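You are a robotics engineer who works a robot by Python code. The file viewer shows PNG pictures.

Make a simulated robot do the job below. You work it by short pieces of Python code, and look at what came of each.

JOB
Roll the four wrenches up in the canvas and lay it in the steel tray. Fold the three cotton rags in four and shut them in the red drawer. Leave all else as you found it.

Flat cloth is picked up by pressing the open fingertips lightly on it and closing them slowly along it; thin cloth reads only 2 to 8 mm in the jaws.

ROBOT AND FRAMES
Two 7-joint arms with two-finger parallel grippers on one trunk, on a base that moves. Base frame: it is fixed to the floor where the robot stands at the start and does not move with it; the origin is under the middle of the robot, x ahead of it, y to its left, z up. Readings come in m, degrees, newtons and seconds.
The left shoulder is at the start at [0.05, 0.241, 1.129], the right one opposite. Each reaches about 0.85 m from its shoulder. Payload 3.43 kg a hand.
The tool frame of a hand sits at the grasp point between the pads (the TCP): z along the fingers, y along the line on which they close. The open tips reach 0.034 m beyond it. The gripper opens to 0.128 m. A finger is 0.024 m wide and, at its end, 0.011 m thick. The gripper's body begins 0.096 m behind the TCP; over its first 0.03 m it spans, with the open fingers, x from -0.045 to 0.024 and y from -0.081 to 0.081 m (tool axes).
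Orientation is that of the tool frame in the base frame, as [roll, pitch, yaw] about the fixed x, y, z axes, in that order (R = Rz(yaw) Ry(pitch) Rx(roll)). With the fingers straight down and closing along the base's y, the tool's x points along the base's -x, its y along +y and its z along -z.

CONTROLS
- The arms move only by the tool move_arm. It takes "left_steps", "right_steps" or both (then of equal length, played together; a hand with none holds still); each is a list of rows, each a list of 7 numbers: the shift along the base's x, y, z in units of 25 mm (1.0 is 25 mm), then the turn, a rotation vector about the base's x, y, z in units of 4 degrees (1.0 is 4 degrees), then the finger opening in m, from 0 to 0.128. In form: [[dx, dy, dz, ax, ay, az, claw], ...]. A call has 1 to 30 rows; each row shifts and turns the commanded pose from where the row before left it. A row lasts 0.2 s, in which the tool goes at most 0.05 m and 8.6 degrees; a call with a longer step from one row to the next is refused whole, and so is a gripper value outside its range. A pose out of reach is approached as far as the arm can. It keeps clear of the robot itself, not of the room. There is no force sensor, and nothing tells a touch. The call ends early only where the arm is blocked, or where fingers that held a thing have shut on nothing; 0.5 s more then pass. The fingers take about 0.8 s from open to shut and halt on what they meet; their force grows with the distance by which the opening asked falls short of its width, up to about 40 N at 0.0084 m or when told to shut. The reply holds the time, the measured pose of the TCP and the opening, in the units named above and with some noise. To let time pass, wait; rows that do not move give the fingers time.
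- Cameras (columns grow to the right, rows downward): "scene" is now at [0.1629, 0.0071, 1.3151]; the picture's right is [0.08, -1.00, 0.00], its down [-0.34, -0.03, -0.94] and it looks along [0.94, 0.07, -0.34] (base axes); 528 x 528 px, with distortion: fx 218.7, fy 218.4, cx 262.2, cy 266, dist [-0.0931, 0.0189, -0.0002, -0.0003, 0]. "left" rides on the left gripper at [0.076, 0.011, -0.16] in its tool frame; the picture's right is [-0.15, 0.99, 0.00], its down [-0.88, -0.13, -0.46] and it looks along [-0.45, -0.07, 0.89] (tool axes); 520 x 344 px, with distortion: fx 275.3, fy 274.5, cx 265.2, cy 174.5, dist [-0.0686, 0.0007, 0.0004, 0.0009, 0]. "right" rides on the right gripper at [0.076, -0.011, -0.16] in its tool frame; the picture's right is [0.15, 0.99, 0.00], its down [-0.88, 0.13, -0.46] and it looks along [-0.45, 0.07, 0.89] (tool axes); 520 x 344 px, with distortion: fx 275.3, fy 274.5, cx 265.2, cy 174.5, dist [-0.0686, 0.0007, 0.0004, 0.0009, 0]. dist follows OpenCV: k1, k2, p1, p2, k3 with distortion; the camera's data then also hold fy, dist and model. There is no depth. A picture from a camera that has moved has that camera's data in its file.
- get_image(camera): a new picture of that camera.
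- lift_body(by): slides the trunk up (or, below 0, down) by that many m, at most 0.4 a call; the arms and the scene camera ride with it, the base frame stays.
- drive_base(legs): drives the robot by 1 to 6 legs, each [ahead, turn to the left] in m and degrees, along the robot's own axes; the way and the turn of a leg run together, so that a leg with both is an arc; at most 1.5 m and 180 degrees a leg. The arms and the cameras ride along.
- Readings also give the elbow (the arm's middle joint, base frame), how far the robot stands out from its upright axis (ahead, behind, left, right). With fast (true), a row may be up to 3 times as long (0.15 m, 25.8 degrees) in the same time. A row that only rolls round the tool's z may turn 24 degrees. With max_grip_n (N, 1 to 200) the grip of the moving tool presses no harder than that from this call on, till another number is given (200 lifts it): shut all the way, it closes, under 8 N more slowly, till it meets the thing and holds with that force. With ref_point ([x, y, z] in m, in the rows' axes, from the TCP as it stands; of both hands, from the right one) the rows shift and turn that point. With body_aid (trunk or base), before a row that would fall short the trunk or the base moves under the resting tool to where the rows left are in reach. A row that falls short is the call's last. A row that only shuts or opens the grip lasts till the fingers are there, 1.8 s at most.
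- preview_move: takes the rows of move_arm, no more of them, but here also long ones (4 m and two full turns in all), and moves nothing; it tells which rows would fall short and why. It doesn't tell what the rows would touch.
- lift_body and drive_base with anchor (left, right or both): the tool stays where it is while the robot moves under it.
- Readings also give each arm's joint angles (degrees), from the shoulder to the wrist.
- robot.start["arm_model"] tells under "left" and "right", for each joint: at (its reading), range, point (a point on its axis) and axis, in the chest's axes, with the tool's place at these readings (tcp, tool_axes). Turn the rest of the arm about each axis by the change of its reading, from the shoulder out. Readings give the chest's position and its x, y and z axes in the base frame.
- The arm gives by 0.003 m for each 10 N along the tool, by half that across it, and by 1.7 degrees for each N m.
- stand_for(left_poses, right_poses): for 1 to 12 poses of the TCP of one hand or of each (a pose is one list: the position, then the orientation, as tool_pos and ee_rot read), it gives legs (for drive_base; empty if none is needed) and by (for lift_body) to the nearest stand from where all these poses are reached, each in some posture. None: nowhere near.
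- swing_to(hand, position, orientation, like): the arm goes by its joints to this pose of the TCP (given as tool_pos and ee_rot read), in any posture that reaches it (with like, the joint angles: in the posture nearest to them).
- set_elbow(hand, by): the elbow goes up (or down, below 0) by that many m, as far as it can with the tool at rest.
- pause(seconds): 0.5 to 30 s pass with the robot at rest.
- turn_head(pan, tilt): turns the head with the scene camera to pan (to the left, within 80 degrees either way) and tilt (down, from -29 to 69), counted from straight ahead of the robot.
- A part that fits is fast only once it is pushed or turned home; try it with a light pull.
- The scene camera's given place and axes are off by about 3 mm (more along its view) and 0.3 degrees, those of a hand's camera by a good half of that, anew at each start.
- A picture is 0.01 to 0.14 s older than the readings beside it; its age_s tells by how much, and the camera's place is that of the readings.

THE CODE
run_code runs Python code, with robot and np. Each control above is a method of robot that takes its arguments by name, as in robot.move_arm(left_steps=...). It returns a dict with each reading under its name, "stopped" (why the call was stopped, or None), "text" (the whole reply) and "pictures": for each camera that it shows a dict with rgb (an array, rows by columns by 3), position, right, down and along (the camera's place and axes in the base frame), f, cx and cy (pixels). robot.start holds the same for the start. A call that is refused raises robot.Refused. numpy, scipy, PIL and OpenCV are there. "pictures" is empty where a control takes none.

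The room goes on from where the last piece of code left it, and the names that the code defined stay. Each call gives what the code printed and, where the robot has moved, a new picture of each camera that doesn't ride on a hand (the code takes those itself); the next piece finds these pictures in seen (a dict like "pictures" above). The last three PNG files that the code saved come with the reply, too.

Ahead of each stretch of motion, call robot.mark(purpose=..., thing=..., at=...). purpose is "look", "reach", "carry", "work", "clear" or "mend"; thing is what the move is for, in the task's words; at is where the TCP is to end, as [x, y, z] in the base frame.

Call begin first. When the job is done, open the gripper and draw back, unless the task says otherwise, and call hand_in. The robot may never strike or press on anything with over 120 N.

Request:
begin()

```text
The code runs in /workdir/runs/start0.
time: 0.0
left_tool_pos: [0.2927, 0.2305, 0.8317]
left_ee_rot: [180.0, 0.0, 180.0]
left_finger_gap: 0.1279
left_joint angles: [32.4, 54.8, -41.9, 139.2, 67.3, -109.2, 67.1]
left_elbow: [0.164, 0.487, 0.976]
right_tool_pos: [0.3047, -0.0074, 0.8517]
right_ee_rot: [180.0, 0.0, -180.0]
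right_finger_gap: 0.1279
right_joint angles: [57.1, 11.2, -69.3, 118.1, 65.5, -115.2, 95.4]
right_elbow: [0.312, -0.283, 0.968]
trunk travel left (down, up): [-0.3, 0.101]
robot x, y, heading: [-0.0014, -0.0012, -0.1]
stands out: [0.38, 0.28, 0.56, 0.35]
chest position: [0.0, -0.0, 1.1287]
chest axes: [[1.0, 0.0, 0.0], [0.0, 1.0, 0.0], [0.0, 0.0, 1.0]]
head pan, tilt: [4.4, 20.0]
at 0 s; pictures: scene
```

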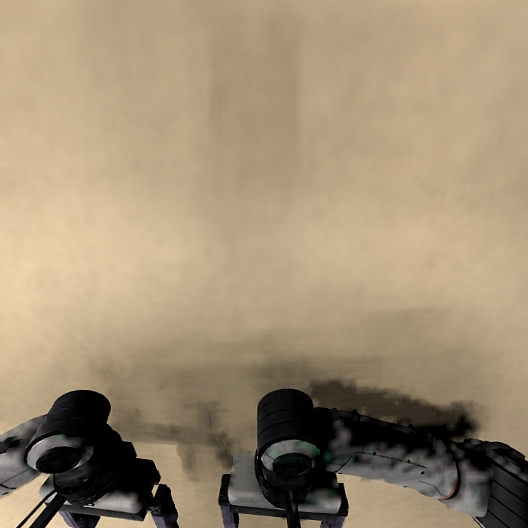

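```python
import numpy as np, cv2, json
from PIL import Image
print({k:v for k,v in robot.start.items() if k not in('pictures','text')})
print(robot.start['pictures']['scene'].keys())
def save(p,name,scale=1):
    im=Image.fromarray(np.asarray(p['rgb']).astype(np.uint8))
    if scale!=1: im=im.resize((int(im.width*scale),int(im.height*scale)),Image.LANCZOS)
    im.save(name)
robot.mark(purpose="look",thing="the work bench",at=[0.3,0,0.85])
r=robot.turn_head(pan=75,tilt=25)
print(r['text'])
pl=r['pictures'].get('scene') or robot.get_image(camera='scene')['pictures']['scene']
save(pl,'l.png',1.5)
r=robot.turn_head(pan=-75,tilt=25)
pr=r['pictures'].get('scene') or robot.get_image(camera='scene')['pictures']['scene']
save(pr,'r.png',1.5)
```

```text
{'stopped': None, 'time': 0.0, 'left_tool_pos': [0.2927, 0.2305, 0.8317], 'left_ee_rot': [180.0, 0.0, 180.0], 'left_finger_gap': 0.1279, 'left_joint angles': [32.4, 54.8, -41.9, 139.2, 67.3, -109.2, 67.1], 'left_elbow': [0.164, 0.487, 0.976], 'right_tool_pos': [0.3047, -0.0074, 0.8517], 'right_ee_rot': [180.0, 0.0, -180.0], 'right_finger_gap': 0.1279, 'right_joint angles': [57.1, 11.2, -69.3, 118.1, 65.5, -115.2, 95.4], 'right_elbow': [0.312, -0.283, 0.968], 'trunk travel left (down, up)': [-0.3, 0.101], 'robot x, y, heading': [-0.0014, -0.0012, -0.1], 'stands out': [0.38, 0.28, 0.56, 0.35], 'chest position': [0.0, -0.0, 1.1287], 'chest axes': [[1.0, 0.0, 0.0], [0.0, 1.0, 0.0], [0.0, 0.0, 1.0]], 'head pan, tilt': [4.4, 20.0], 'arm_model': {'left': {'at': [32.44, 54.76, -41.9, 139.15, 67.3, -109.17, 67.06], 'range': [[-66.0, 170.0], [-23.0, 147.0], [-147.0, 147.0], [2.0, 144.0], [-164.0, 164.0], [-115.0, 115.0], [-172.0, 172.0]], 'point': [[0.05, 0.1768, 0.0], [0.05, 0.2412, 0.0], [0.0788, 0.3171, -0.0453], [0.1644, 0.4866, -0.1522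], [0.2177, 0.408, -0.128], [0.2928, 0.2305, -0.061], [0.2927, 0.2305, -0.116]], 'axis': [[0.0, -1.0, 0.0], [0.844, 0.0, 0.5364], [-0.3095, -0.8167, 0.487], [-0.2376, -0.4295, -0.8713], [-0.3681, 0.8699, -0.3284], [-0.921, -0.3896, 0.0003], [0.0003, 0.0001, 1.0]], 'slides': [False, False, False, False, False, False, False], 'tcp': [0.2927, 0.2305, -0.297], 'tool_axes': [[-1.0, 0.0001, 0.0003], [0.0001, 1.0, -0.0001], [-0.0003, -0.0001, -1.0]]}, 'right': {'at': [57.14, 11.19, -69.32, 118.08, 65.47, -115.17, 95.36], 'range': [[-66.0, 170.0], [-23.0, 147.0], [-147.0, 147.0], [2.0, 144.0], [-164.0, 164.0], [-115.0, 115.0], [-172.0, 172.0]], 'point': [[0.05, -0.1767, 0.0], [0.05, -0.2411, 0.0], [0.1266, -0.2592, -0.0495], [0.3123, -0.283, -0.161], [0.322, -0.1913, -0.1277], [0.3048, -0.0074, -0.0409], [0.3048, -0.0074, -0.0959]], 'axis': [[0.0, -1.0, 0.0], [-0.5425, 0.0, -0.84], [0.8241, -0.1941, -0.5322], [0.45, -0.3465, 0.8231], [-0.0843, 0.9011, 0.4254], [0.9956, 0.0934, -0.0005], [-0.0005, 0.0, -1.0]], 'slides': [False, False, False, False, False, False, False], 'tcp': [0.3047, -0.0074, -0.2769], 'tool_axes': [[-1.0, 0.0001, 0.0005], [0.0001, 1.0, 0.0], [-0.0005, 0.0, -1.0]]}}}
dict_keys(['position', 'right', 'down', 'along', 'f', 'cx', 'cy', 'fy', 'dist', 'model', 'age_s', 'rgb'])
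time: 1.8
left_tool_pos: [0.2927, 0.2305, 0.8317]
left_ee_rot: [180.0, 0.0, 180.0]
left_finger_gap: 0.1279
left_joint angles: [32.4, 54.8, -41.9, 139.2, 67.3, -109.2, 67.1]
left_elbow: [0.164, 0.487, 0.976]
right_tool_pos: [0.3047, -0.0074, 0.8517]
right_ee_rot: [180.0, 0.0, -180.0]
right_finger_gap: 0.1279
right_joint angles: [57.1, 11.2, -69.3, 118.1, 65.5, -115.2, 95.4]
right_elbow: [0.312, -0.283, 0.968]
trunk travel left (down, up): [-0.3, 0.101]
robot x, y, heading: [-0.0014, -0.0012, -0.1]
stands out: [0.38, 0.28, 0.56, 0.35]
chest position: [0.0, -0.0, 1.1287]
chest axes: [[1.0, 0.0, 0.0], [0.0, 1.0, 0.0], [0.0, 0.0, 1.0]]
head pan, tilt: [75.0, 25.0]
at 5 s; pictures: scene, l.png, r.png
```

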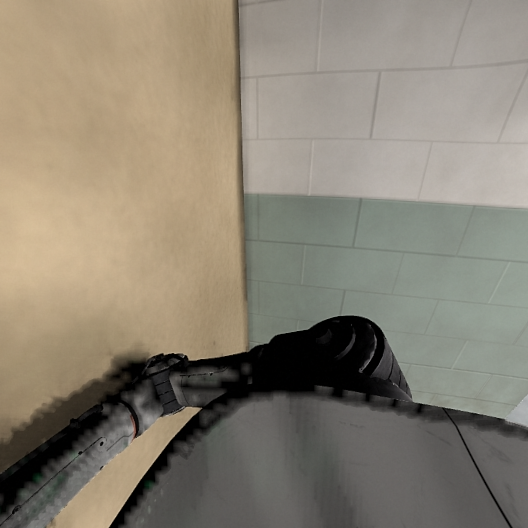

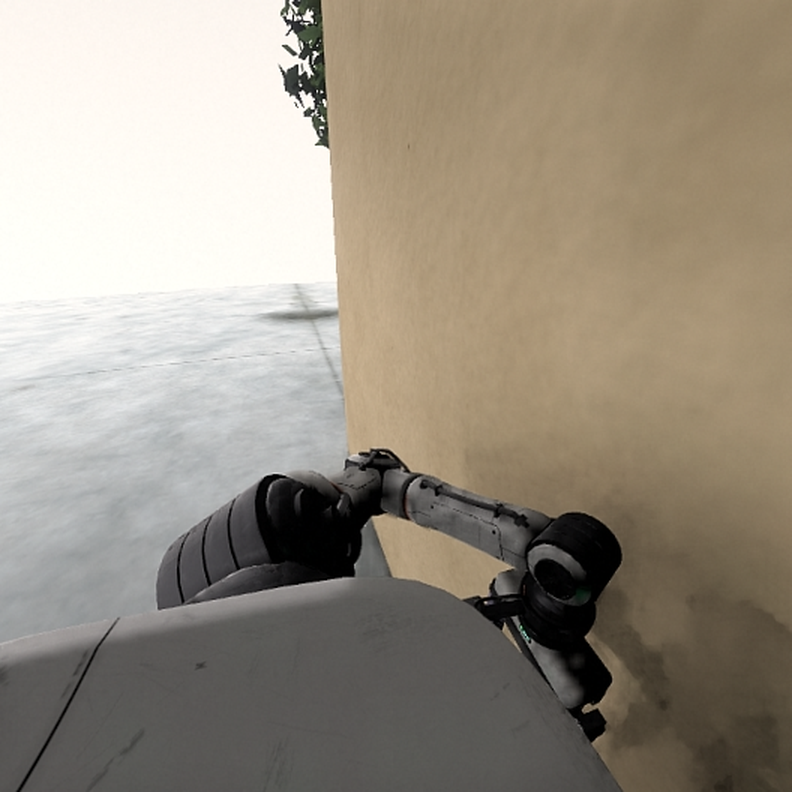

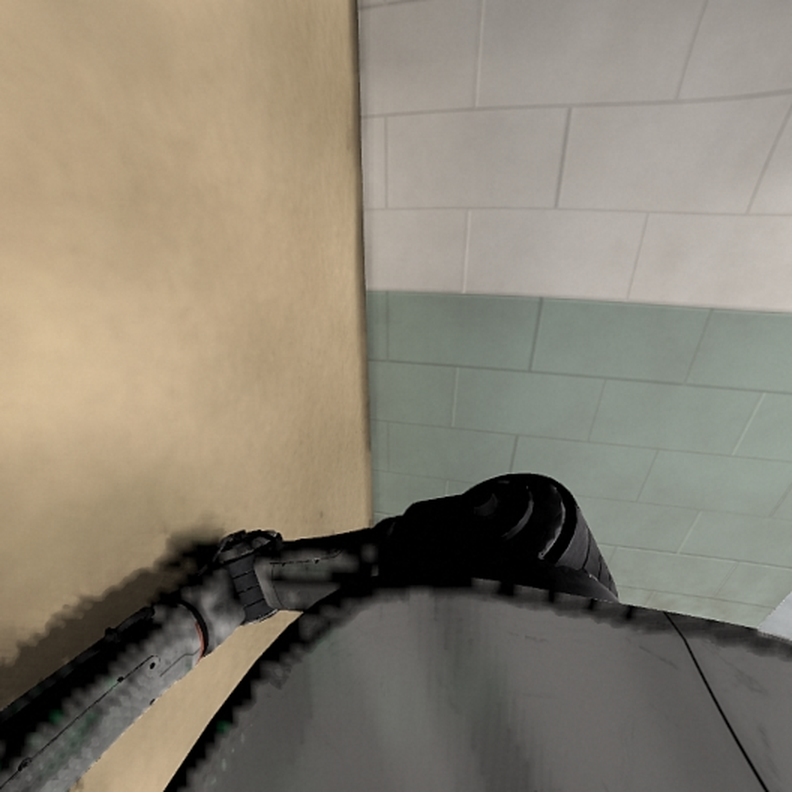

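```python
def cam(name):
    return robot.get_image(camera=name)['pictures'][name]
def K_of(p):
    return np.array([[p['f'],0,p['cx']],[0,p.get('fy',p['f']),p['cy']],[0,0,1.]]), np.array(p['dist'],float)
def Rof(p):
    return np.array([p['right'],p['down'],p['along']],float).T
def ray(p,u,v):
    K,d=K_of(p)
    xy=cv2.undistortPointsIter(np.array([[[u,v]]],float),K,d,None,None,(cv2.TERM_CRITERIA_COUNT|cv2.TERM_CRITERIA_EPS,100,1e-9))[0,0]
    w=Rof(p)@np.array([xy[0],xy[1],1.]); return w/np.linalg.norm(w)
def hit(p,u,v,z):
    w=ray(p,u,v); o=np.array(p['position']); return o+w*(z-o[2])/w[2]
def proj(p,X):
    K,d=K_of(p); X=np.atleast_2d(np.array(X,float))
    c=(X-np.array(p['position']))@Rof(p)
    uv,_=cv2.projectPoints(c,np.zeros(3),np.zeros(3),K,d); return uv[:,0,:]
def tri(obs):
    A=np.zeros((3,3));b=np.zeros(3)
    for p,u,v in obs:
        w=ray(p,u,v);M=np.eye(3)-np.outer(w,w);A+=M;b+=M@np.array(p['position'])
    X=np.linalg.solve(A,b)
    return X,[float(np.linalg.norm(np.cross(X-np.array(p['position']),ray(p,u,v)))) for p,u,v in obs]
a=cam('left');b=cam('right')
save(a,'l.png',1.5);save(b,'r.png',1.5)
for p in (pl,pr,a,b): print({k:v for k,v in p.items() if k!='rgb'})
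print(hit(pl,250,365,0),hit(pl,243,350,0),hit(pl,258,385,0))
print(hit(pr,520,402,0),hit(pr,505,420,0))
print(ray(pr,243,200),ray(pl,222,150))
```

```text
{'position': array([0.0939, 0.089 , 1.3071]), 'right': array([ 0.966 , -0.2587,  0.    ]), 'down': array([-0.1093, -0.408 , -0.9064]), 'along': array([ 0.2345,  0.8756, -0.4223]), 'f': 218.7, 'cx': 262.2, 'cy': 266.0, 'fy': 218.4, 'dist': array([-0.0931,  0.0189, -0.0002, -0.0003,  0.    ]), 'model': 'radial', 'age_s': 0.029}
{'position': array([ 0.094 , -0.089 ,  1.3071]), 'right': array([-0.9655, -0.2602,  0.    ]), 'down': array([-0.1099,  0.4077, -0.9065]), 'along': array([ 0.2359, -0.8753, -0.4222]), 'f': 218.7, 'cx': 262.2, 'cy': 266.0, 'fy': 218.4, 'dist': array([-0.0931,  0.0189, -0.0002, -0.0003,  0.    ]), 'model': 'radial', 'age_s': 0.043}
{'position': array([0.2179, 0.2426, 0.9923]), 'right': array([0.1458, 0.9893, 0.0013]), 'down': array([ 0.8804, -0.1303,  0.4558]), 'along': array([ 0.4511, -0.0653, -0.89  ]), 'f': 275.3, 'cx': 265.2, 'cy': 174.5, 'fy': 274.5, 'dist': array([-0.0686,  0.0007,  0.0004,  0.0009,  0.    ]), 'model': 'radial', 'age_s': 0.022}
{'position': array([ 0.2285, -0.0185,  1.012 ]), 'right': array([-0.1473,  0.9891,  0.0014]), 'down': array([0.8804, 0.1305, 0.456 ]), 'along': array([ 0.4508,  0.0684, -0.8901]), 'f': 275.3, 'cx': 265.2, 'cy': 174.5, 'fy': 274.5, 'dist': array([-0.0686,  0.0007,  0.0004,  0.0009,  0.    ]), 'model': 'radial', 'age_s': 0.044}
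[0.29442203 1.17907404 0.        ] [0.27213567 1.33427976 0.        ] [0.310653   1.00517177 0.        ]
[-1.29662296 -1.24137878  0.        ] [-1.11989036 -1.09043789  0.        ]
[ 0.3382582  -0.93073999 -0.13894048] [0.09654977 0.99330459 0.06343607]
at 5 s; pictures: l.png, r.png
```

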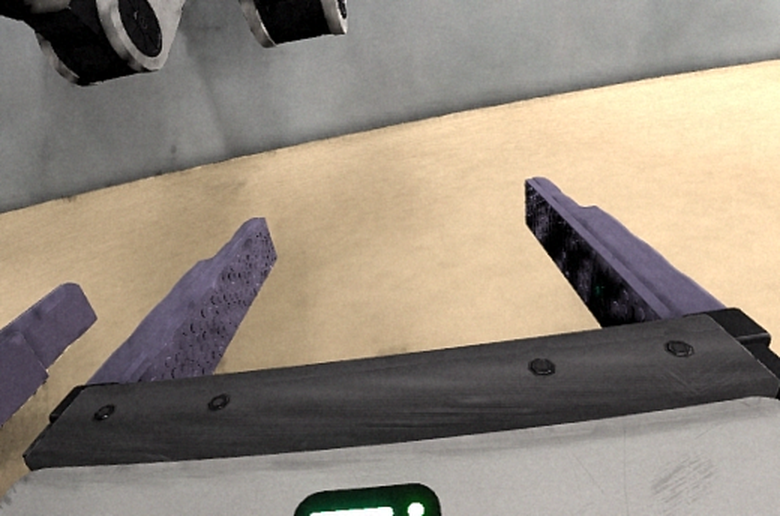

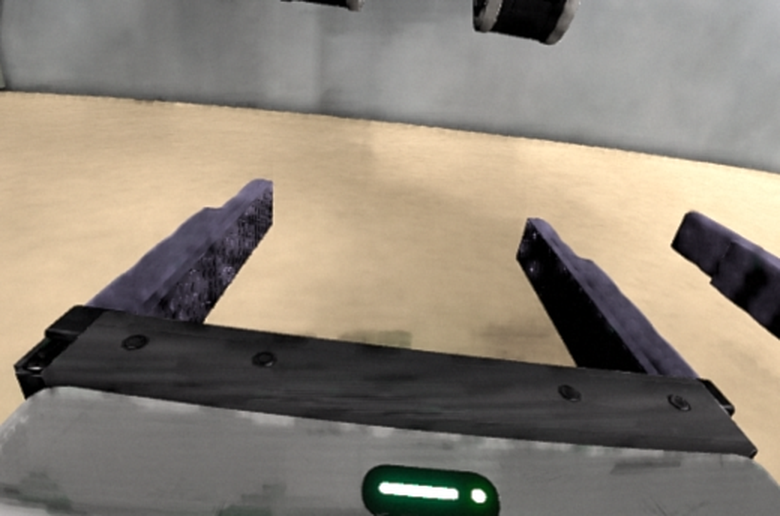

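```python
for u,v in [(0,212),(390,125),(779,60)]: print(hit(a,u/1.5,v/1.5,0))
for u,v in [(0,91),(390,122),(779,172)]: print(hit(b,u/1.5,v/1.5,0))
print(hit(pl,372/1.5,527/1.5,0),hit(pl,390/1.5,575/1.5,0))
```

```text
[ 4.08833825e-01 -8.86087749e-01 -1.11022302e-16]
[0.3639976  0.20395311 0.        ]
[0.32754831 1.12137284 0.        ]
[ 0.41648712 -0.9778854   0.        ]
[ 0.37576766 -0.01387415  0.        ]
[0.32861426 1.01541445 0.        ]
[0.30716028 1.31096428 0.        ] [3.26576958e-01 1.01397185e+00 2.22044605e-16]
at 5 s; pictures: none, as the robot has not moved
```

```python
robot.mark(purpose="look",thing="the work bench",at=[-0.5,0.1,0.85])
r=robot.turn_head(pan=30,tilt=20)
r=robot.drive_base(legs=[[-0.10,0],[-0.2,35],[0,105]])
print(r['text'])
p=cam('scene'); save(p,'s.png',2)
```

```text
time: 14.0
left_tool_pos: [-0.6593, -0.0385, 0.8318]
left_ee_rot: [180.0, 0.0, -41.2]
left_finger_gap: 0.1279
left_joint angles: [32.3, 54.9, -41.8, 139.3, 67.3, -109.1, 67.1]
left_elbow: [-0.732, -0.316, 0.977]
right_tool_pos: [-0.5118, 0.1487, 0.8517]
right_ee_rot: [180.0, 0.0, -41.2]
right_finger_gap: 0.1279
right_joint angles: [57.1, 11.1, -69.3, 118.0, 65.4, -115.2, 95.4]
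right_elbow: [-0.336, 0.361, 0.968]
trunk travel left (down, up): [-0.3, 0.101]
robot x, y, heading: [-0.2881, -0.06, 138.7]
stands out: [0.38, 0.28, 0.56, 0.35]
chest position: [-0.2875, -0.0575, 1.1287]
chest axes: [[-0.752, 0.6592, 0.0], [-0.6592, -0.752, 0.0001], [0.0001, 0.0001, 1.0]]
head pan, tilt: [30.0, 20.1]
at 14 s; pictures: scene, s.png
```

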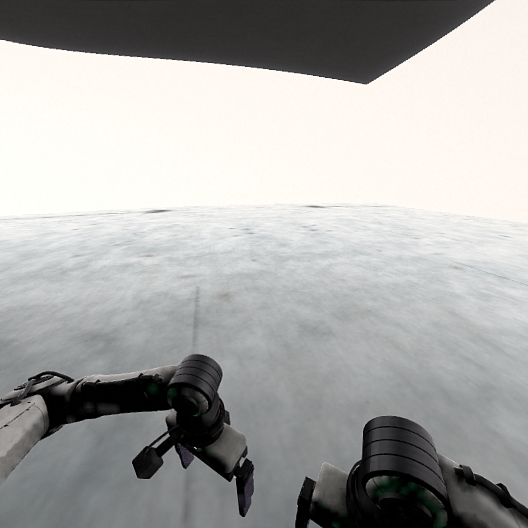

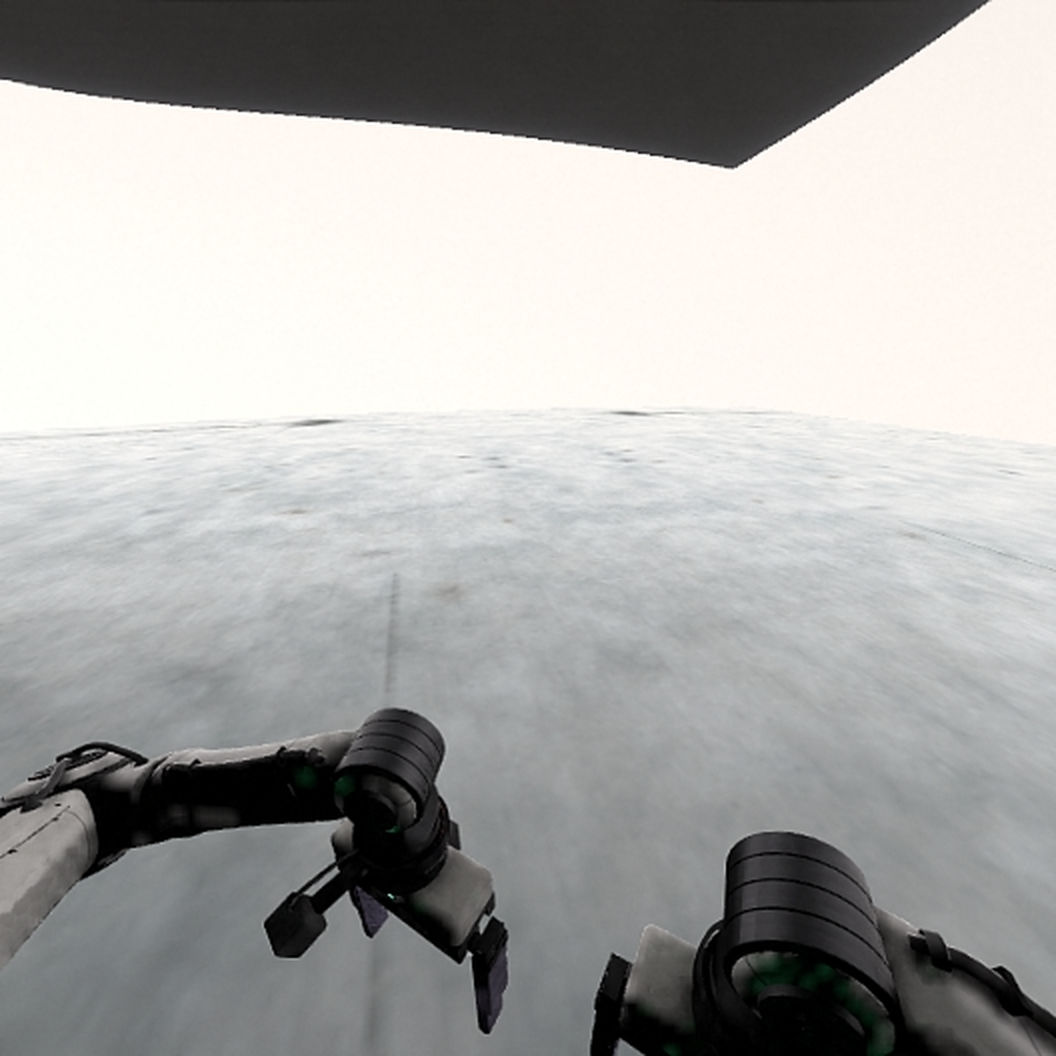

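```python
r=robot.turn_head(pan=-65,tilt=15)
p=cam('scene'); save(p,'s.png',2)
print({k:v for k,v in p.items() if k!='rgb'})
```

```text
{'position': array([-0.3139,  0.0781,  1.3234]), 'right': array([ 0.9597, -0.281 ,  0.    ]), 'down': array([-0.0725, -0.2476, -0.9661]), 'along': array([ 0.2714,  0.9272, -0.258 ]), 'f': 218.7, 'cx': 262.2, 'cy': 266.0, 'fy': 218.4, 'dist': array([-0.0931,  0.0189, -0.0002, -0.0003,  0.    ]), 'model': 'radial', 'age_s': 0.05}
at 16 s; pictures: scene, s.png
```

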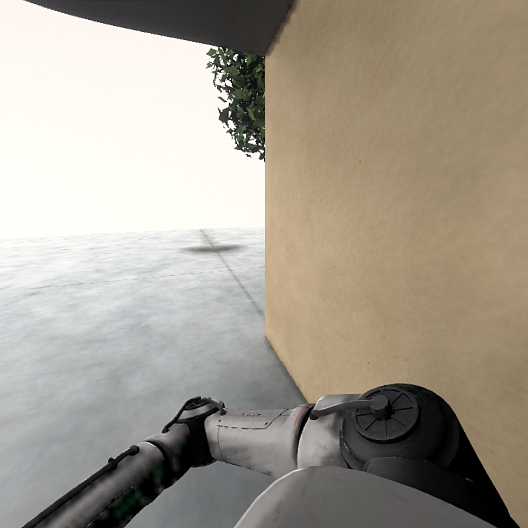

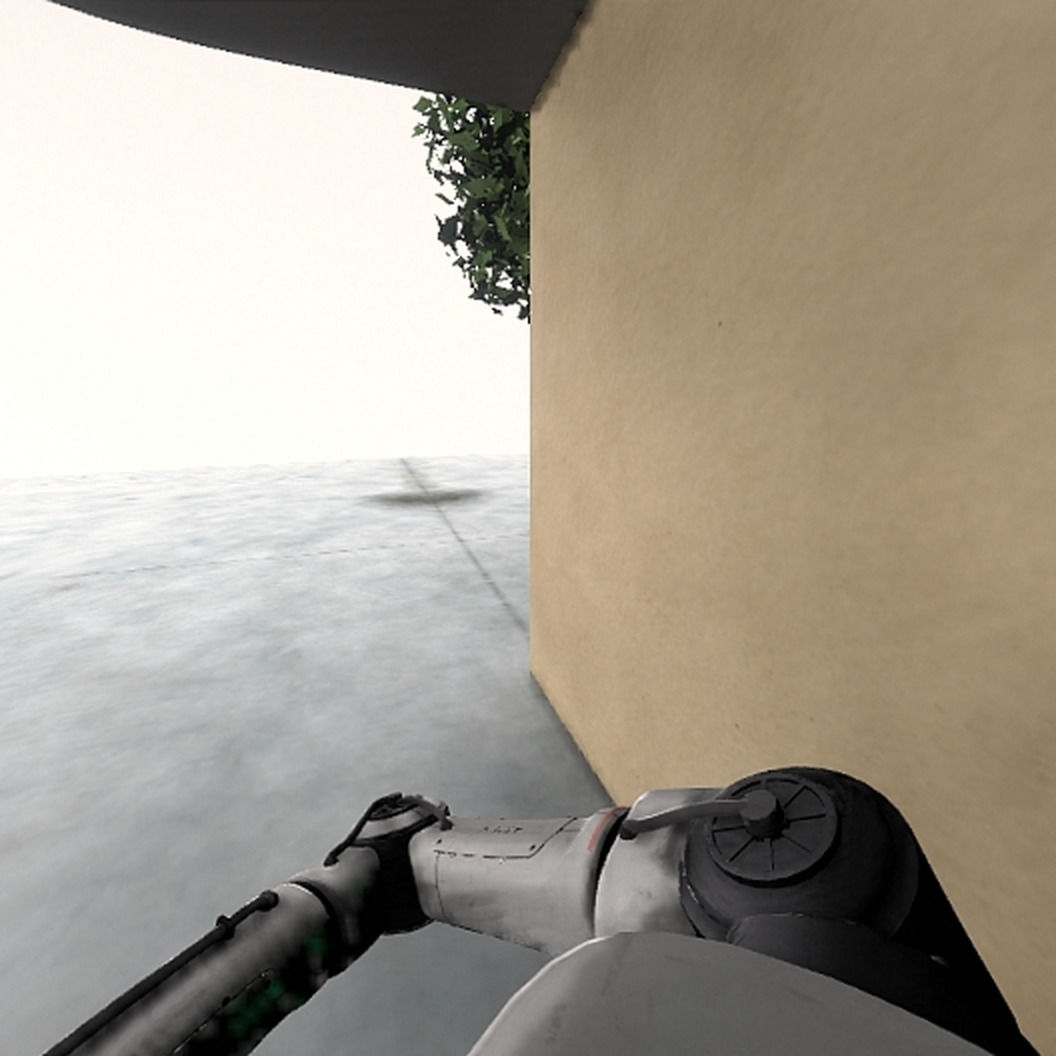

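```python
print(hit(p,531/2,673/2,0),hit(p,612/2,803/2,0))
c=hit(p,531/2,673/2,0)
w=ray(p,531/2,110/2); o=p['position']; t=np.linalg.norm((c-o)[:2])/np.linalg.norm(w[:2]); print(o+t*w)
```

```text
[0.29220269 2.02327211 0.        ] [0.32346542 1.14144859 0.        ]
[0.28491428 2.02552817 2.56770545]
at 16 s; pictures: none, as the robot has not moved
```

```python
robot.mark(purpose="look",thing="the work bench",at=[0.0,2.7,0.85])
r=robot.drive_base(legs=[[0.5,-48.7],[1.5,0],[0.75,-45]])
print(r['text'])
p=cam('scene'); save(p,'s.png',2)
```

```text
time: 29.5
left_tool_pos: [-0.1088, 2.9062, 0.8313]
left_ee_rot: [-180.0, -0.1, -136.0]
left_finger_gap: 0.1279
left_joint angles: [32.4, 54.9, -41.9, 139.2, 67.4, -109.1, 67.0]
left_elbow: [-0.38, 3.001, 0.977]
right_tool_pos: [0.0653, 2.7436, 0.8515]
right_ee_rot: [180.0, -0.1, -136.0]
right_finger_gap: 0.1279
right_joint angles: [57.1, 11.1, -69.3, 118.0, 65.5, -115.2, 95.4]
right_elbow: [0.262, 2.551, 0.968]
trunk travel left (down, up): [-0.3, 0.101]
robot x, y, heading: [-0.1573, 2.5372, 43.9]
stands out: [0.38, 0.28, 0.56, 0.35]
chest position: [-0.1585, 2.5372, 1.1287]
chest axes: [[0.7192, 0.6948, -0.0009], [-0.6948, 0.7192, 0.0002], [0.0007, 0.0005, 1.0]]
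head pan, tilt: [-65.1, 15.0]
at 29 s; pictures: scene, s.png
```

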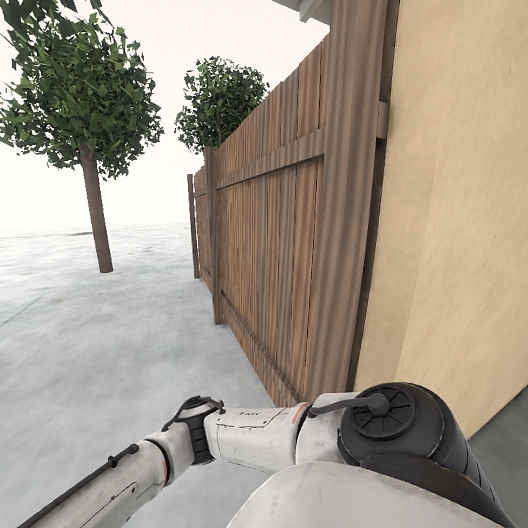

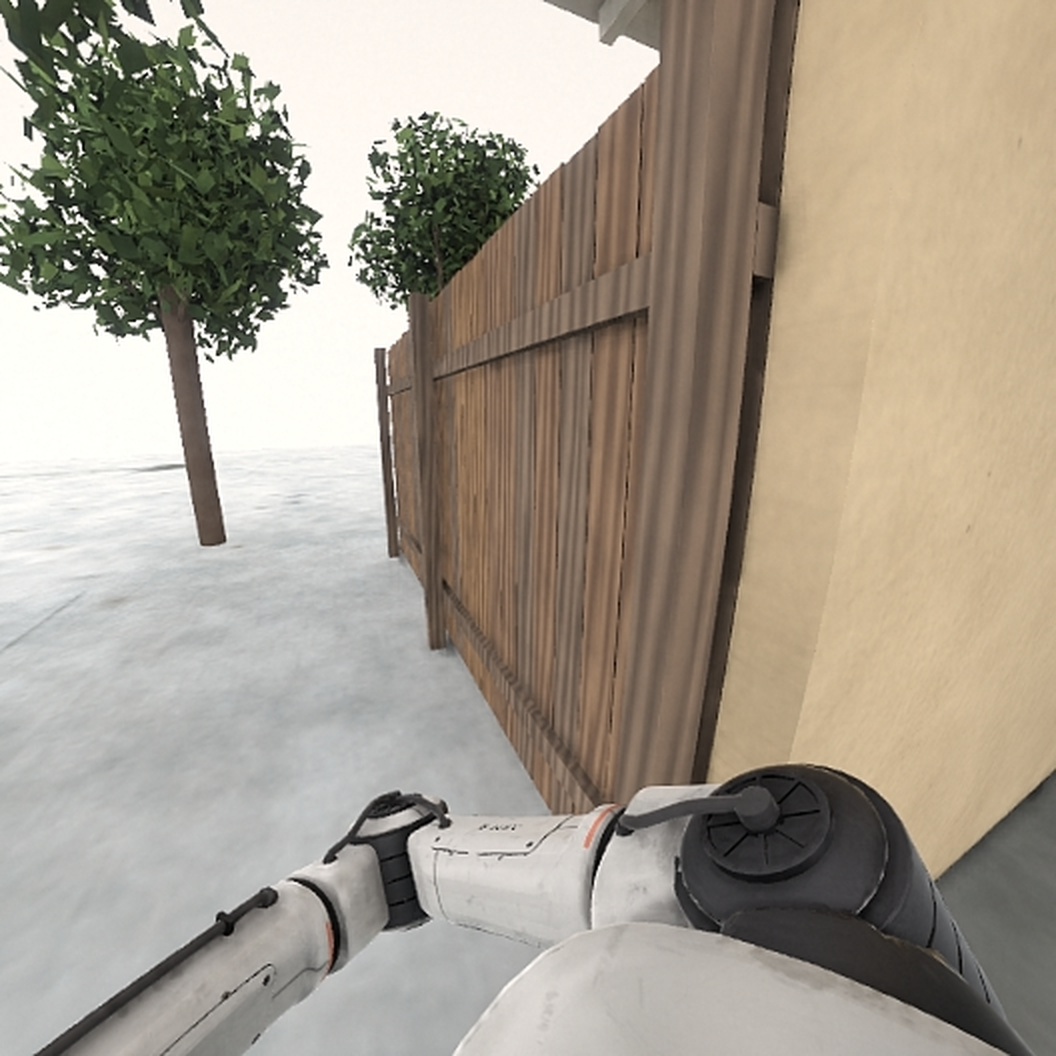

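```python
pf=p
print({k:v for k,v in p.items() if k!='rgb'})
for n,(u,v) in dict(post2=(437,650),post3=(393,557),tree=(213,545),foot=(548,812),wall=(935,877)).items(): print(n,hit(p,u/2,v/2,0))
for n,(u,v) in dict(e1=(543,0),e2=(605,42),e3=(660,50)).items(): print(n,ray(p,u/2,v/2),hit(p,u/2,v/2,2.5))
h=np.radians(168.7);t=np.radians(20.1)
q=dict(pf); q['along']=np.array([np.cos(h)*np.cos(t),np.sin(h)*np.cos(t),-np.sin(t)]); q['right']=np.array([np.sin(h),-np.cos(h),0]); q['down']=np.cross(q['along'],q['right']); q['position']=np.array([-0.43,0.01,1.315])
for u,v in [(367,84),(0,40),(150,57),(495,0)]: print(hit(q,u,v,2.57))
print(ray(q,0,230),ray(pr,527,200),ray(pr,527,50))
```

```text
{'position': array([-0.0208,  2.5523,  1.3232]), 'right': array([-3.597e-01, -9.331e-01,  7.000e-04]), 'down': array([-0.2417,  0.0924, -0.9659]), 'along': array([ 0.9012, -0.3476, -0.2587]), 'f': 218.7, 'cx': 262.2, 'cy': 266.0, 'fy': 218.4, 'dist': array([-0.0931,  0.0189, -0.0002, -0.0003,  0.    ]), 'model': 'radial', 'age_s': 0.026}
post2 [2.2779654  2.21303664 0.        ]
post3 [4.16809446 2.30183512 0.        ]
tree [5.29057596 4.15753283 0.        ]
foot [1.03463743 2.05602781 0.        ]
wall [0.34367977 1.06920934 0.        ]
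e1 [ 0.71723167 -0.30655068  0.62578384] [1.3279696  1.97582484 2.5       ]
e2 [ 0.70058248 -0.4061738   0.5866916 ] [1.38444504 1.73758691 2.5       ]
e3 [ 0.66257993 -0.48344053  0.57207787] [1.3421684  1.55783256 2.5       ]
[-3.21834925  1.88456555  2.57      ]
[-3.09156848 -1.76844842  2.57      ]
[-3.1178934  -0.57047006  2.57      ]
[-1.97444732  1.95181304  2.57      ]
[-0.74023926 -0.66463332 -0.10153025] [-0.60458583 -0.79376313 -0.0664535 ] [-0.47263973 -0.83269242  0.28850479]
at 29 s; pictures: none, as the robot has not moved
```

```python
robot.mark(purpose="look",thing="the way to the work bench",at=[5.0,3.05,0.85])
r=robot.drive_base(legs=[[0.9,-41.5],[1.5,0],[1.5,0],[1.15,-10]])
print(r['text'])
p=cam('scene'); save(p,'s.png',2)
```

```text
time: 53.6
left_tool_pos: [5.0491, 3.2815, 0.8315]
left_ee_rot: [-180.0, 0.0, 176.0]
left_finger_gap: 0.1279
left_joint angles: [32.4, 54.8, -41.9, 139.2, 67.3, -109.1, 67.0]
left_elbow: [4.939, 3.546, 0.977]
right_tool_pos: [5.0446, 3.0435, 0.8519]
right_ee_rot: [180.0, 0.0, 176.0]
right_finger_gap: 0.1279
right_joint angles: [57.1, 11.1, -69.3, 118.0, 65.5, -115.2, 95.4]
right_elbow: [5.034, 2.768, 0.968]
trunk travel left (down, up): [-0.3, 0.101]
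robot x, y, heading: [4.7387, 3.0725, -4.0]
stands out: [0.38, 0.28, 0.56, 0.35]
chest position: [4.7412, 3.0715, 1.1287]
chest axes: [[0.9976, -0.0689, 0.0002], [0.0689, 0.9976, 0.0], [-0.0002, 0.0, 1.0]]
head pan, tilt: [-65.1, 14.9]
at 54 s; pictures: scene, s.png
```

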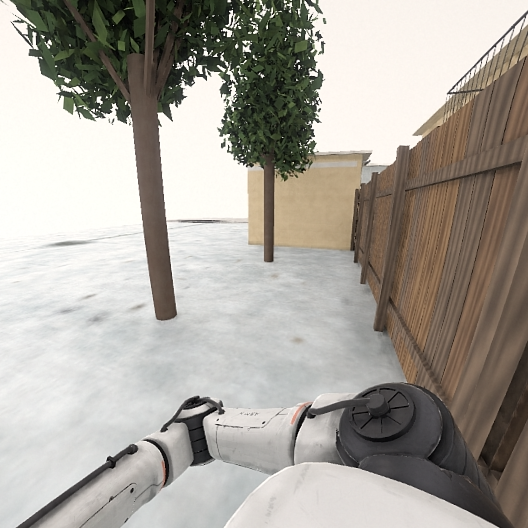

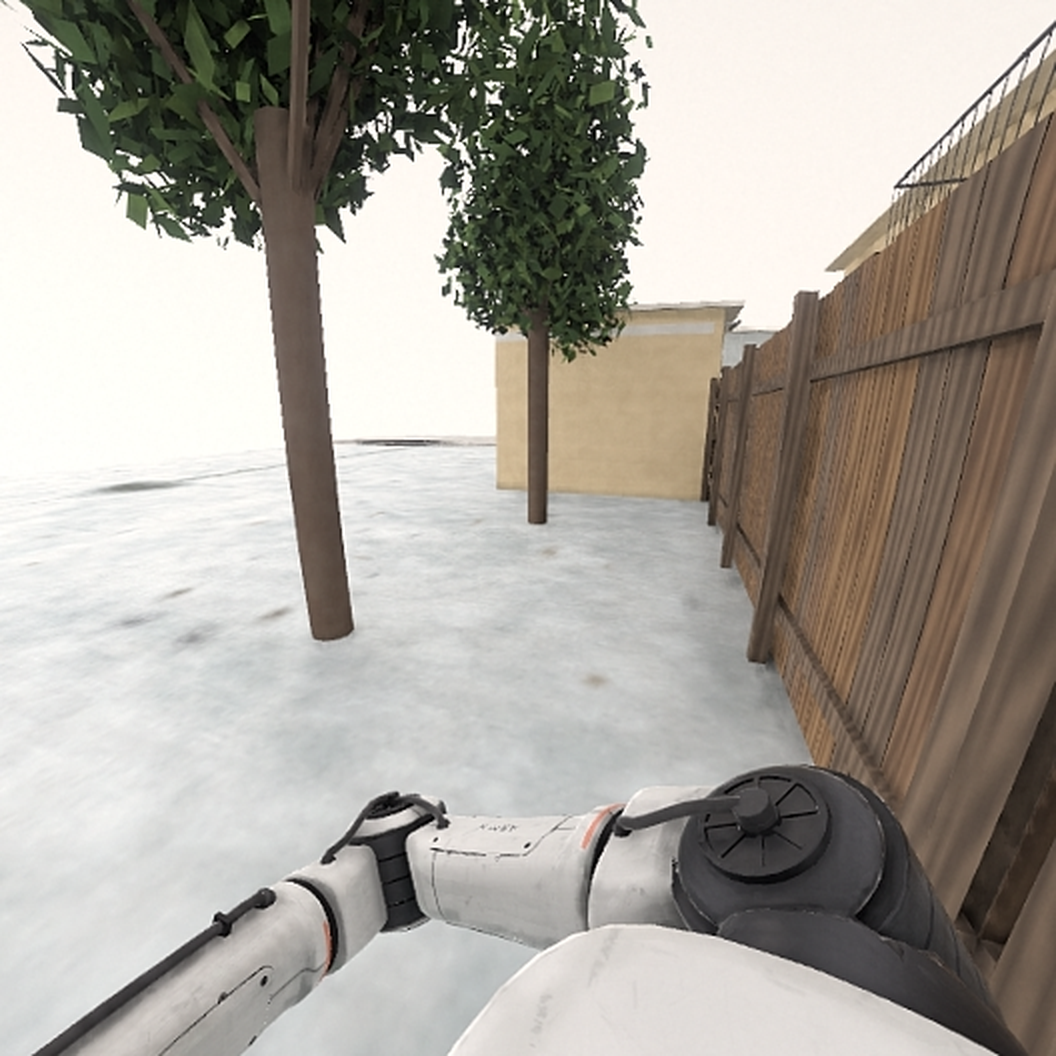

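```python
pg=p
print({k:v for k,v in p.items() if k!='rgb'})
for n,(u,v) in dict(post2=(758,662),post3=(726,568),post4=(712,525),post5=(705,502),tree=(333,638),tree2=(537,524),h1=(497,489),h2=(700,500)).items(): print(n,hit(p,u/2,v/2,0))
def crop(p,box,name,scale=4):
    im=Image.fromarray(np.asarray(p['rgb']).astype(np.uint8)).crop(box)
    im.resize((int(im.width*scale),int(im.height*scale)),Image.BICUBIC).save(name)
crop(p,(330,0,528,280),'c1.png',4)
crop(p,(400,300,528,528),'c2.png',4)
```

```text
{'position': array([4.8445, 2.9795, 1.3234]), 'right': array([-9.338e-01, -3.577e-01, -1.000e-04]), 'down': array([-0.0921,  0.2409, -0.9662]), 'along': array([ 0.3456, -0.9022, -0.2579]), 'f': 218.7, 'cx': 262.2, 'cy': 266.0, 'fy': 218.4, 'dist': array([-0.0931,  0.0189, -0.0002, -0.0003,  0.    ]), 'model': 'radial', 'age_s': 0.046}
post2 [4.369364  0.5375367 0.       ]
post3 [ 4.44794012 -1.11698319  0.        ]
post4 [ 4.51381942 -2.82421139  0.        ]
post5 [ 4.56634822 -4.4479514   0.        ]
tree [6.81373328 1.16622754 0.        ]
tree2 [ 6.60964215 -2.07222292  0.        ]
h1 [ 8.2064587  -4.37112155  0.        ]
h2 [ 4.64215551 -4.60271981  0.        ]
at 54 s; pictures: c1.png, c2.png
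```

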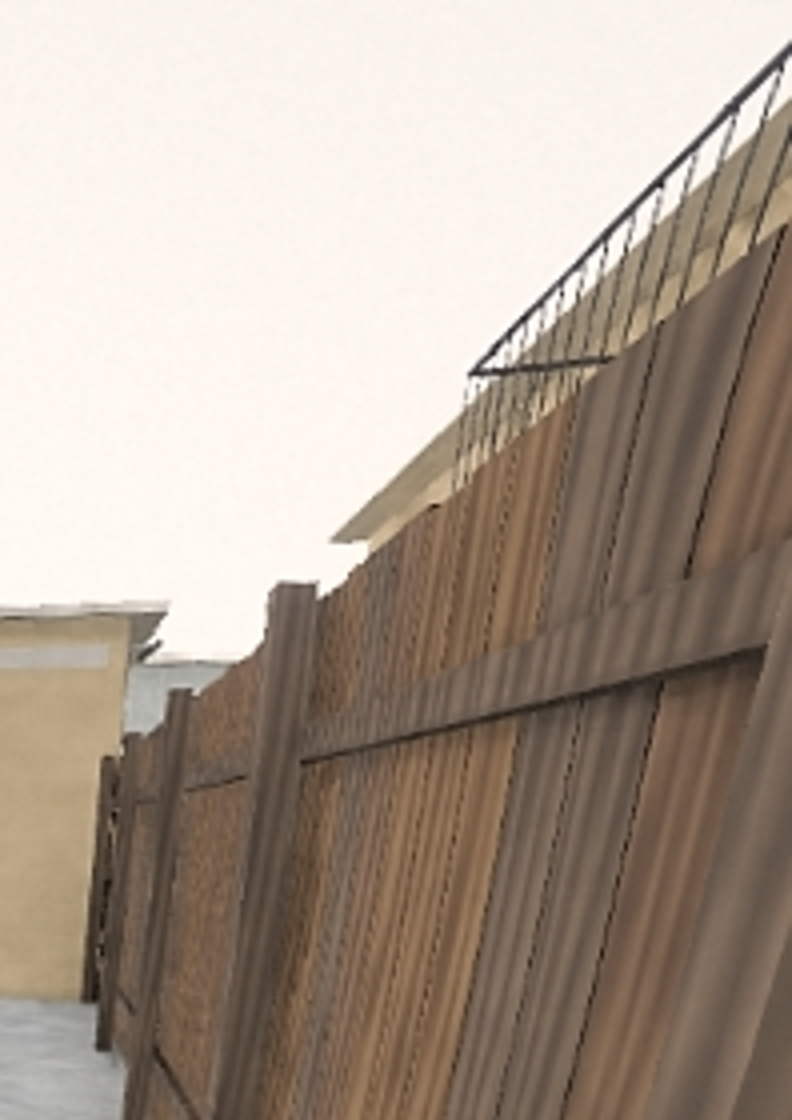

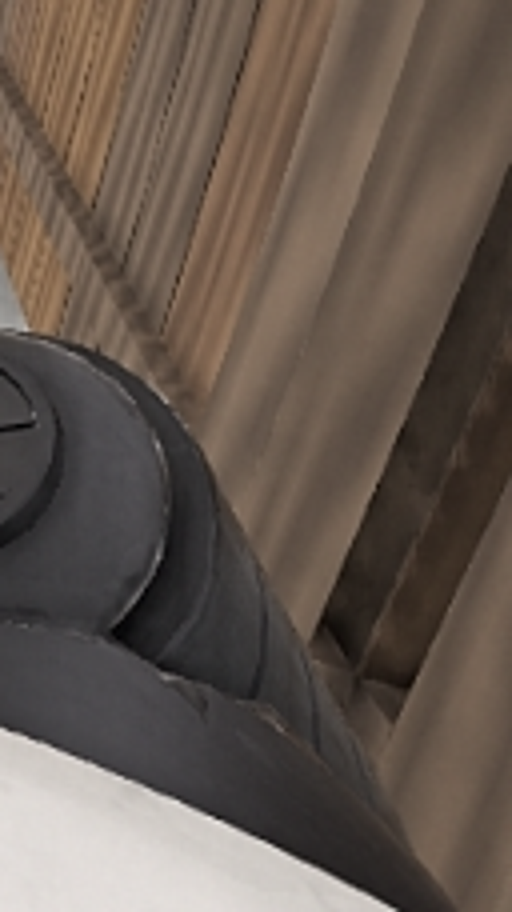

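```python
def hitplane(p,u,v,P0,n):
    w=ray(p,u,v);o=np.array(p['position']);n=np.array(n,float);return o+w*((np.array(P0)-o)@n)/(w@n)
th=np.radians(2.4); ex=np.array([np.cos(th),np.sin(th),0]); ey=np.array([-np.sin(th),np.cos(th),0])
f0=hit(pg,808/2,760/2,0); print('foot',f0)
for u,v in [(1054,110),(940,203),(822,297),(760,345)]: print(hitplane(pg,u/2,v/2,f0,ex))
print(hitplane(pg,805/2,292/2,[4.37,0.54,0],ex))
f1=hit(pf,548/2,812/2,0)
for u,v in [(655,70),(540,185),(435,297),(392,345)]: print(hitplane(pf,u/2,v/2,f1,ey))
for u,v in [(895,186),(1054,22),(826,268)]: print(ray(pg,u/2,v/2),hitplane(pg,u/2,v/2,[1.3,0,0],ex))
```

```text
foot [4.25992779 1.29113651 0.        ]
[4.23986467 1.76982788 1.90197073]
[4.25356634 1.44291594 1.8993899 ]
[4.29533914 0.44624729 1.90466519]
[ 4.36443079 -1.20222971  1.92502671]
[4.37361609 0.45372281 1.92845284]
[0.690722   2.04161348 1.9053959 ]
[1.14324994 2.06058002 1.91457552]
[2.39202044 2.11291901 1.92445615]
[4.13689394 2.18605088 1.93677839]
[-0.27875406 -0.88874349  0.36391095] [ 1.60765548 -7.34043748  5.54907168]
[-0.37266188 -0.80119155  0.46820426] [ 1.47843212 -4.25726136  5.55245422]
[-0.20572108 -0.94222187  0.26438001] [  1.76606668 -11.120014     5.27961222]
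at 54 s; pictures: none, as the robot has not moved
```

```python
robot.mark(purpose="look",thing="the way to the work bench",at=[5.45,-1.3,0.85])
r=robot.turn_head(pan=-35,tilt=10)
r=robot.drive_base(legs=[[0.9,-84],[1.5,0],[1.5,0]])
print(r['text'])
p=cam('scene'); save(p,'s.png',2)
```

```text
time: 73.6
left_tool_pos: [5.7257, -0.7995, 0.8315]
left_ee_rot: [180.0, -0.1, 92.7]
left_finger_gap: 0.1279
left_joint angles: [32.4, 54.8, -41.9, 139.1, 67.3, -109.1, 67.0]
left_elbow: [5.975, -0.659, 0.977]
right_tool_pos: [5.4886, -0.8224, 0.8517]
right_ee_rot: [-180.0, -0.1, 92.7]
right_finger_gap: 0.1279
right_joint angles: [57.1, 11.1, -69.3, 118.1, 65.5, -115.2, 95.4]
right_elbow: [5.214, -0.843, 0.967]
trunk travel left (down, up): [-0.3, 0.101]
robot x, y, heading: [5.4813, -0.5159, -87.2]
stands out: [0.38, 0.28, 0.56, 0.35]
chest position: [5.4812, -0.5182, 1.1287]
chest axes: [[0.0478, -0.9989, -0.0003], [0.9989, 0.0478, -0.0001], [0.0001, -0.0003, 1.0]]
head pan, tilt: [-35.0, 10.0]
cut short: leg 1
at 74 s; pictures: scene, s.png
```

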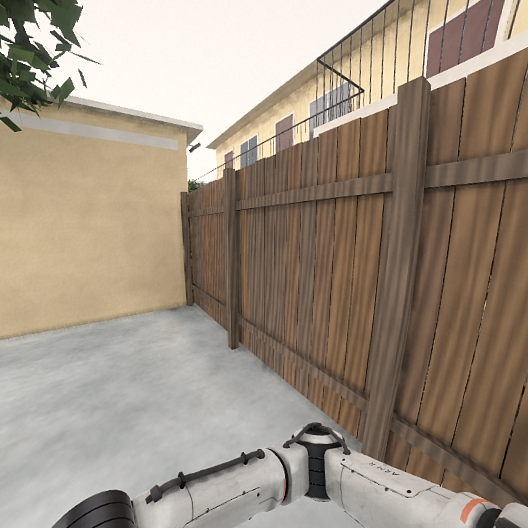

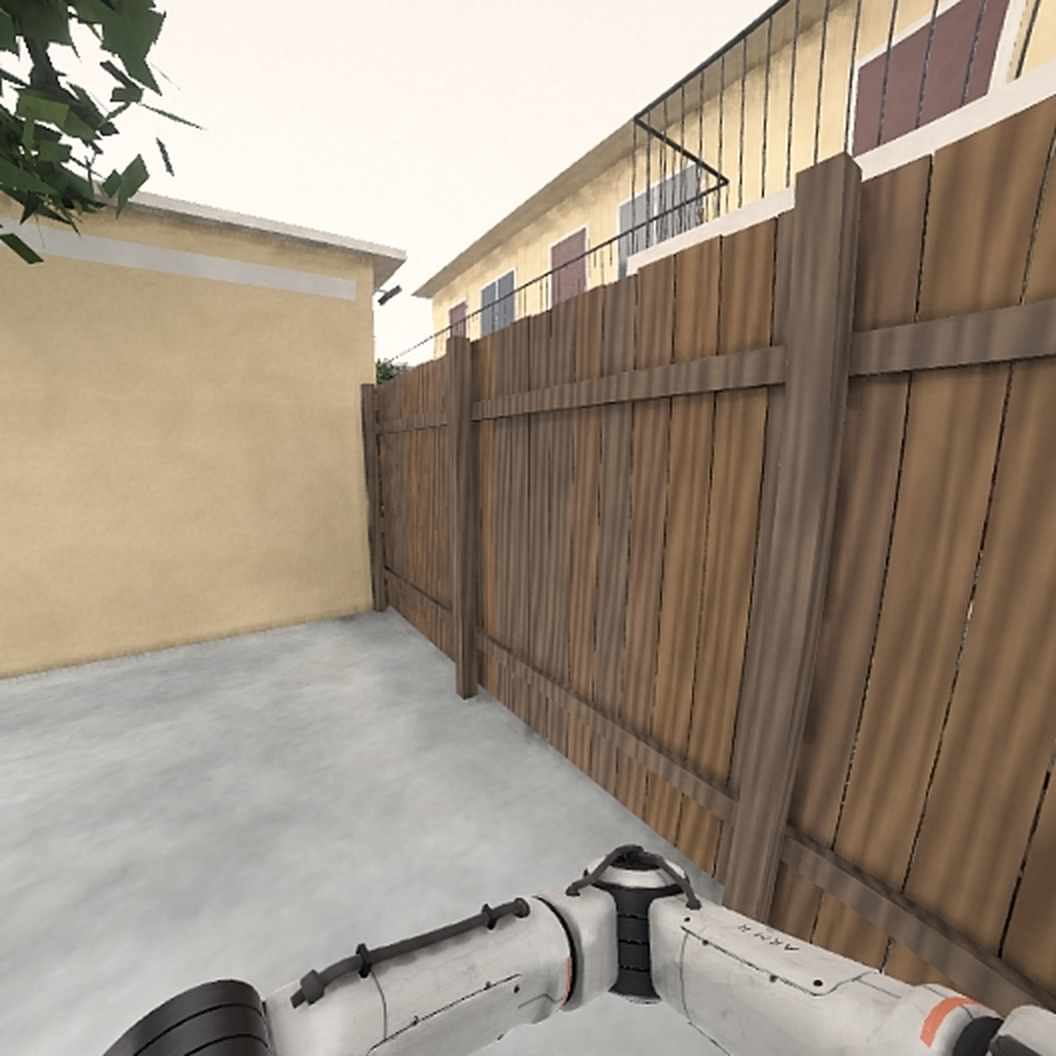

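```python
ph=p
print(tri([(pg,895/2,186/2),(ph,636/2,120/2)]))
print(tri([(pg,826/2,268/2),(ph,412/2,294/2)]))
print(tri([(pg,744/2,303/2),(ph,406/2,252/2)]))
print(hit(ph,0,678/2,0),hit(ph,372/2,610/2,0),hit(ph,466/2,698/2,0))
for u,v in [(727,182),(627,260),(1054,72),(618,205),(700,165),(552,245),(586,228),(857,65),(433,300)]: print((u,v),hitplane(ph,u/2,v/2,[0.45,0,0],ex).round(2),ray(ph,u/2,v/2).round(3))
crop(ph,(170,0,400,220),'c1.png',4)
```

```text
(array([ 2.91906607, -3.13317151,  3.81532802]), [0.013616207143465878, 0.013616207143464976])
(array([  1.36232805, -12.92427851,   5.77077716]), [0.017891921911149664, 0.017891921911149248])
(array([ 4.27669527, -4.26838074,  2.94869649]), [0.003471146338495177, 0.0034711463384957627])
[ 7.02191709 -4.33128335  0.        ] [ 4.64222981 -4.43528919  0.        ] [ 4.53296886 -2.71021227  0.        ]
(727, 182) [ 0.61 -3.92  4.52] [-0.727 -0.49   0.48 ]
(627, 260) [ 0.68 -5.46  4.13] [-0.651 -0.656  0.383]
(1054, 72) [ 0.51 -1.45  4.06] [-0.866 -0.138  0.48 ]
(618, 205) [ 0.69 -5.65  4.98] [-0.61  -0.64   0.468]
(700, 165) [ 0.63 -4.28  4.88] [-0.688 -0.518  0.508]
(552, 245) [ 0.75 -7.2   4.97] [-0.531 -0.74   0.413]
(586, 228) [ 0.72 -6.34  4.92] [-0.575 -0.691  0.437]
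(857, 65) [ 0.56 -2.64  4.96] [-0.763 -0.309  0.568]
(433, 300) [  0.97 -12.35   5.49] [-0.339 -0.886  0.315]
at 74 s; pictures: c1.png
```

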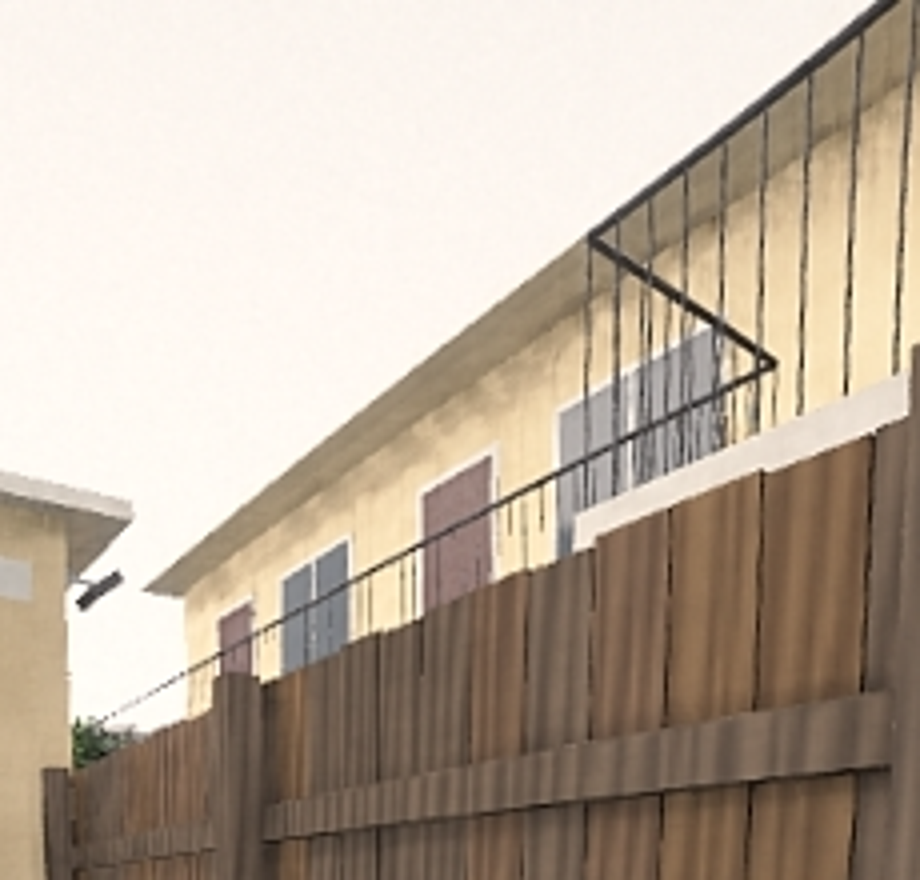

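```python
robot.mark(purpose="look",thing="the way to the work bench",at=[9.1,-4.3,0.85])
r=robot.drive_base(legs=[[0.75,85],[0.5,0],[1.3,-55],[1.5,0],[1.3,-10]])
print(r['text'])
p=cam('scene'); save(p,'s.png',2)
```

```text
time: 99.8
left_tool_pos: [9.277, -4.3264, 0.8317]
left_ee_rot: [180.0, 0.0, 112.2]
left_finger_gap: 0.1279
left_joint angles: [32.4, 54.8, -41.9, 139.1, 67.3, -109.1, 67.0]
left_elbow: [9.466, -4.111, 0.977]
right_tool_pos: [9.061, -4.4269, 0.8519]
right_ee_rot: [180.0, 0.0, 112.2]
right_finger_gap: 0.1279
right_joint angles: [57.1, 11.1, -69.3, 118.1, 65.5, -115.2, 95.5]
right_elbow: [8.809, -4.539, 0.967]
trunk travel left (down, up): [-0.3, 0.101]
robot x, y, heading: [8.9541, -4.1428, -67.9]
stands out: [0.38, 0.28, 0.56, 0.35]
chest position: [8.9527, -4.1426, 1.1287]
chest axes: [[0.378, -0.9258, 0.0004], [0.9258, 0.378, 0.0], [-0.0001, 0.0004, 1.0]]
head pan, tilt: [-35.0, 9.9]
cut short: leg 1, 3
at 100 s; pictures: scene, s.png
```

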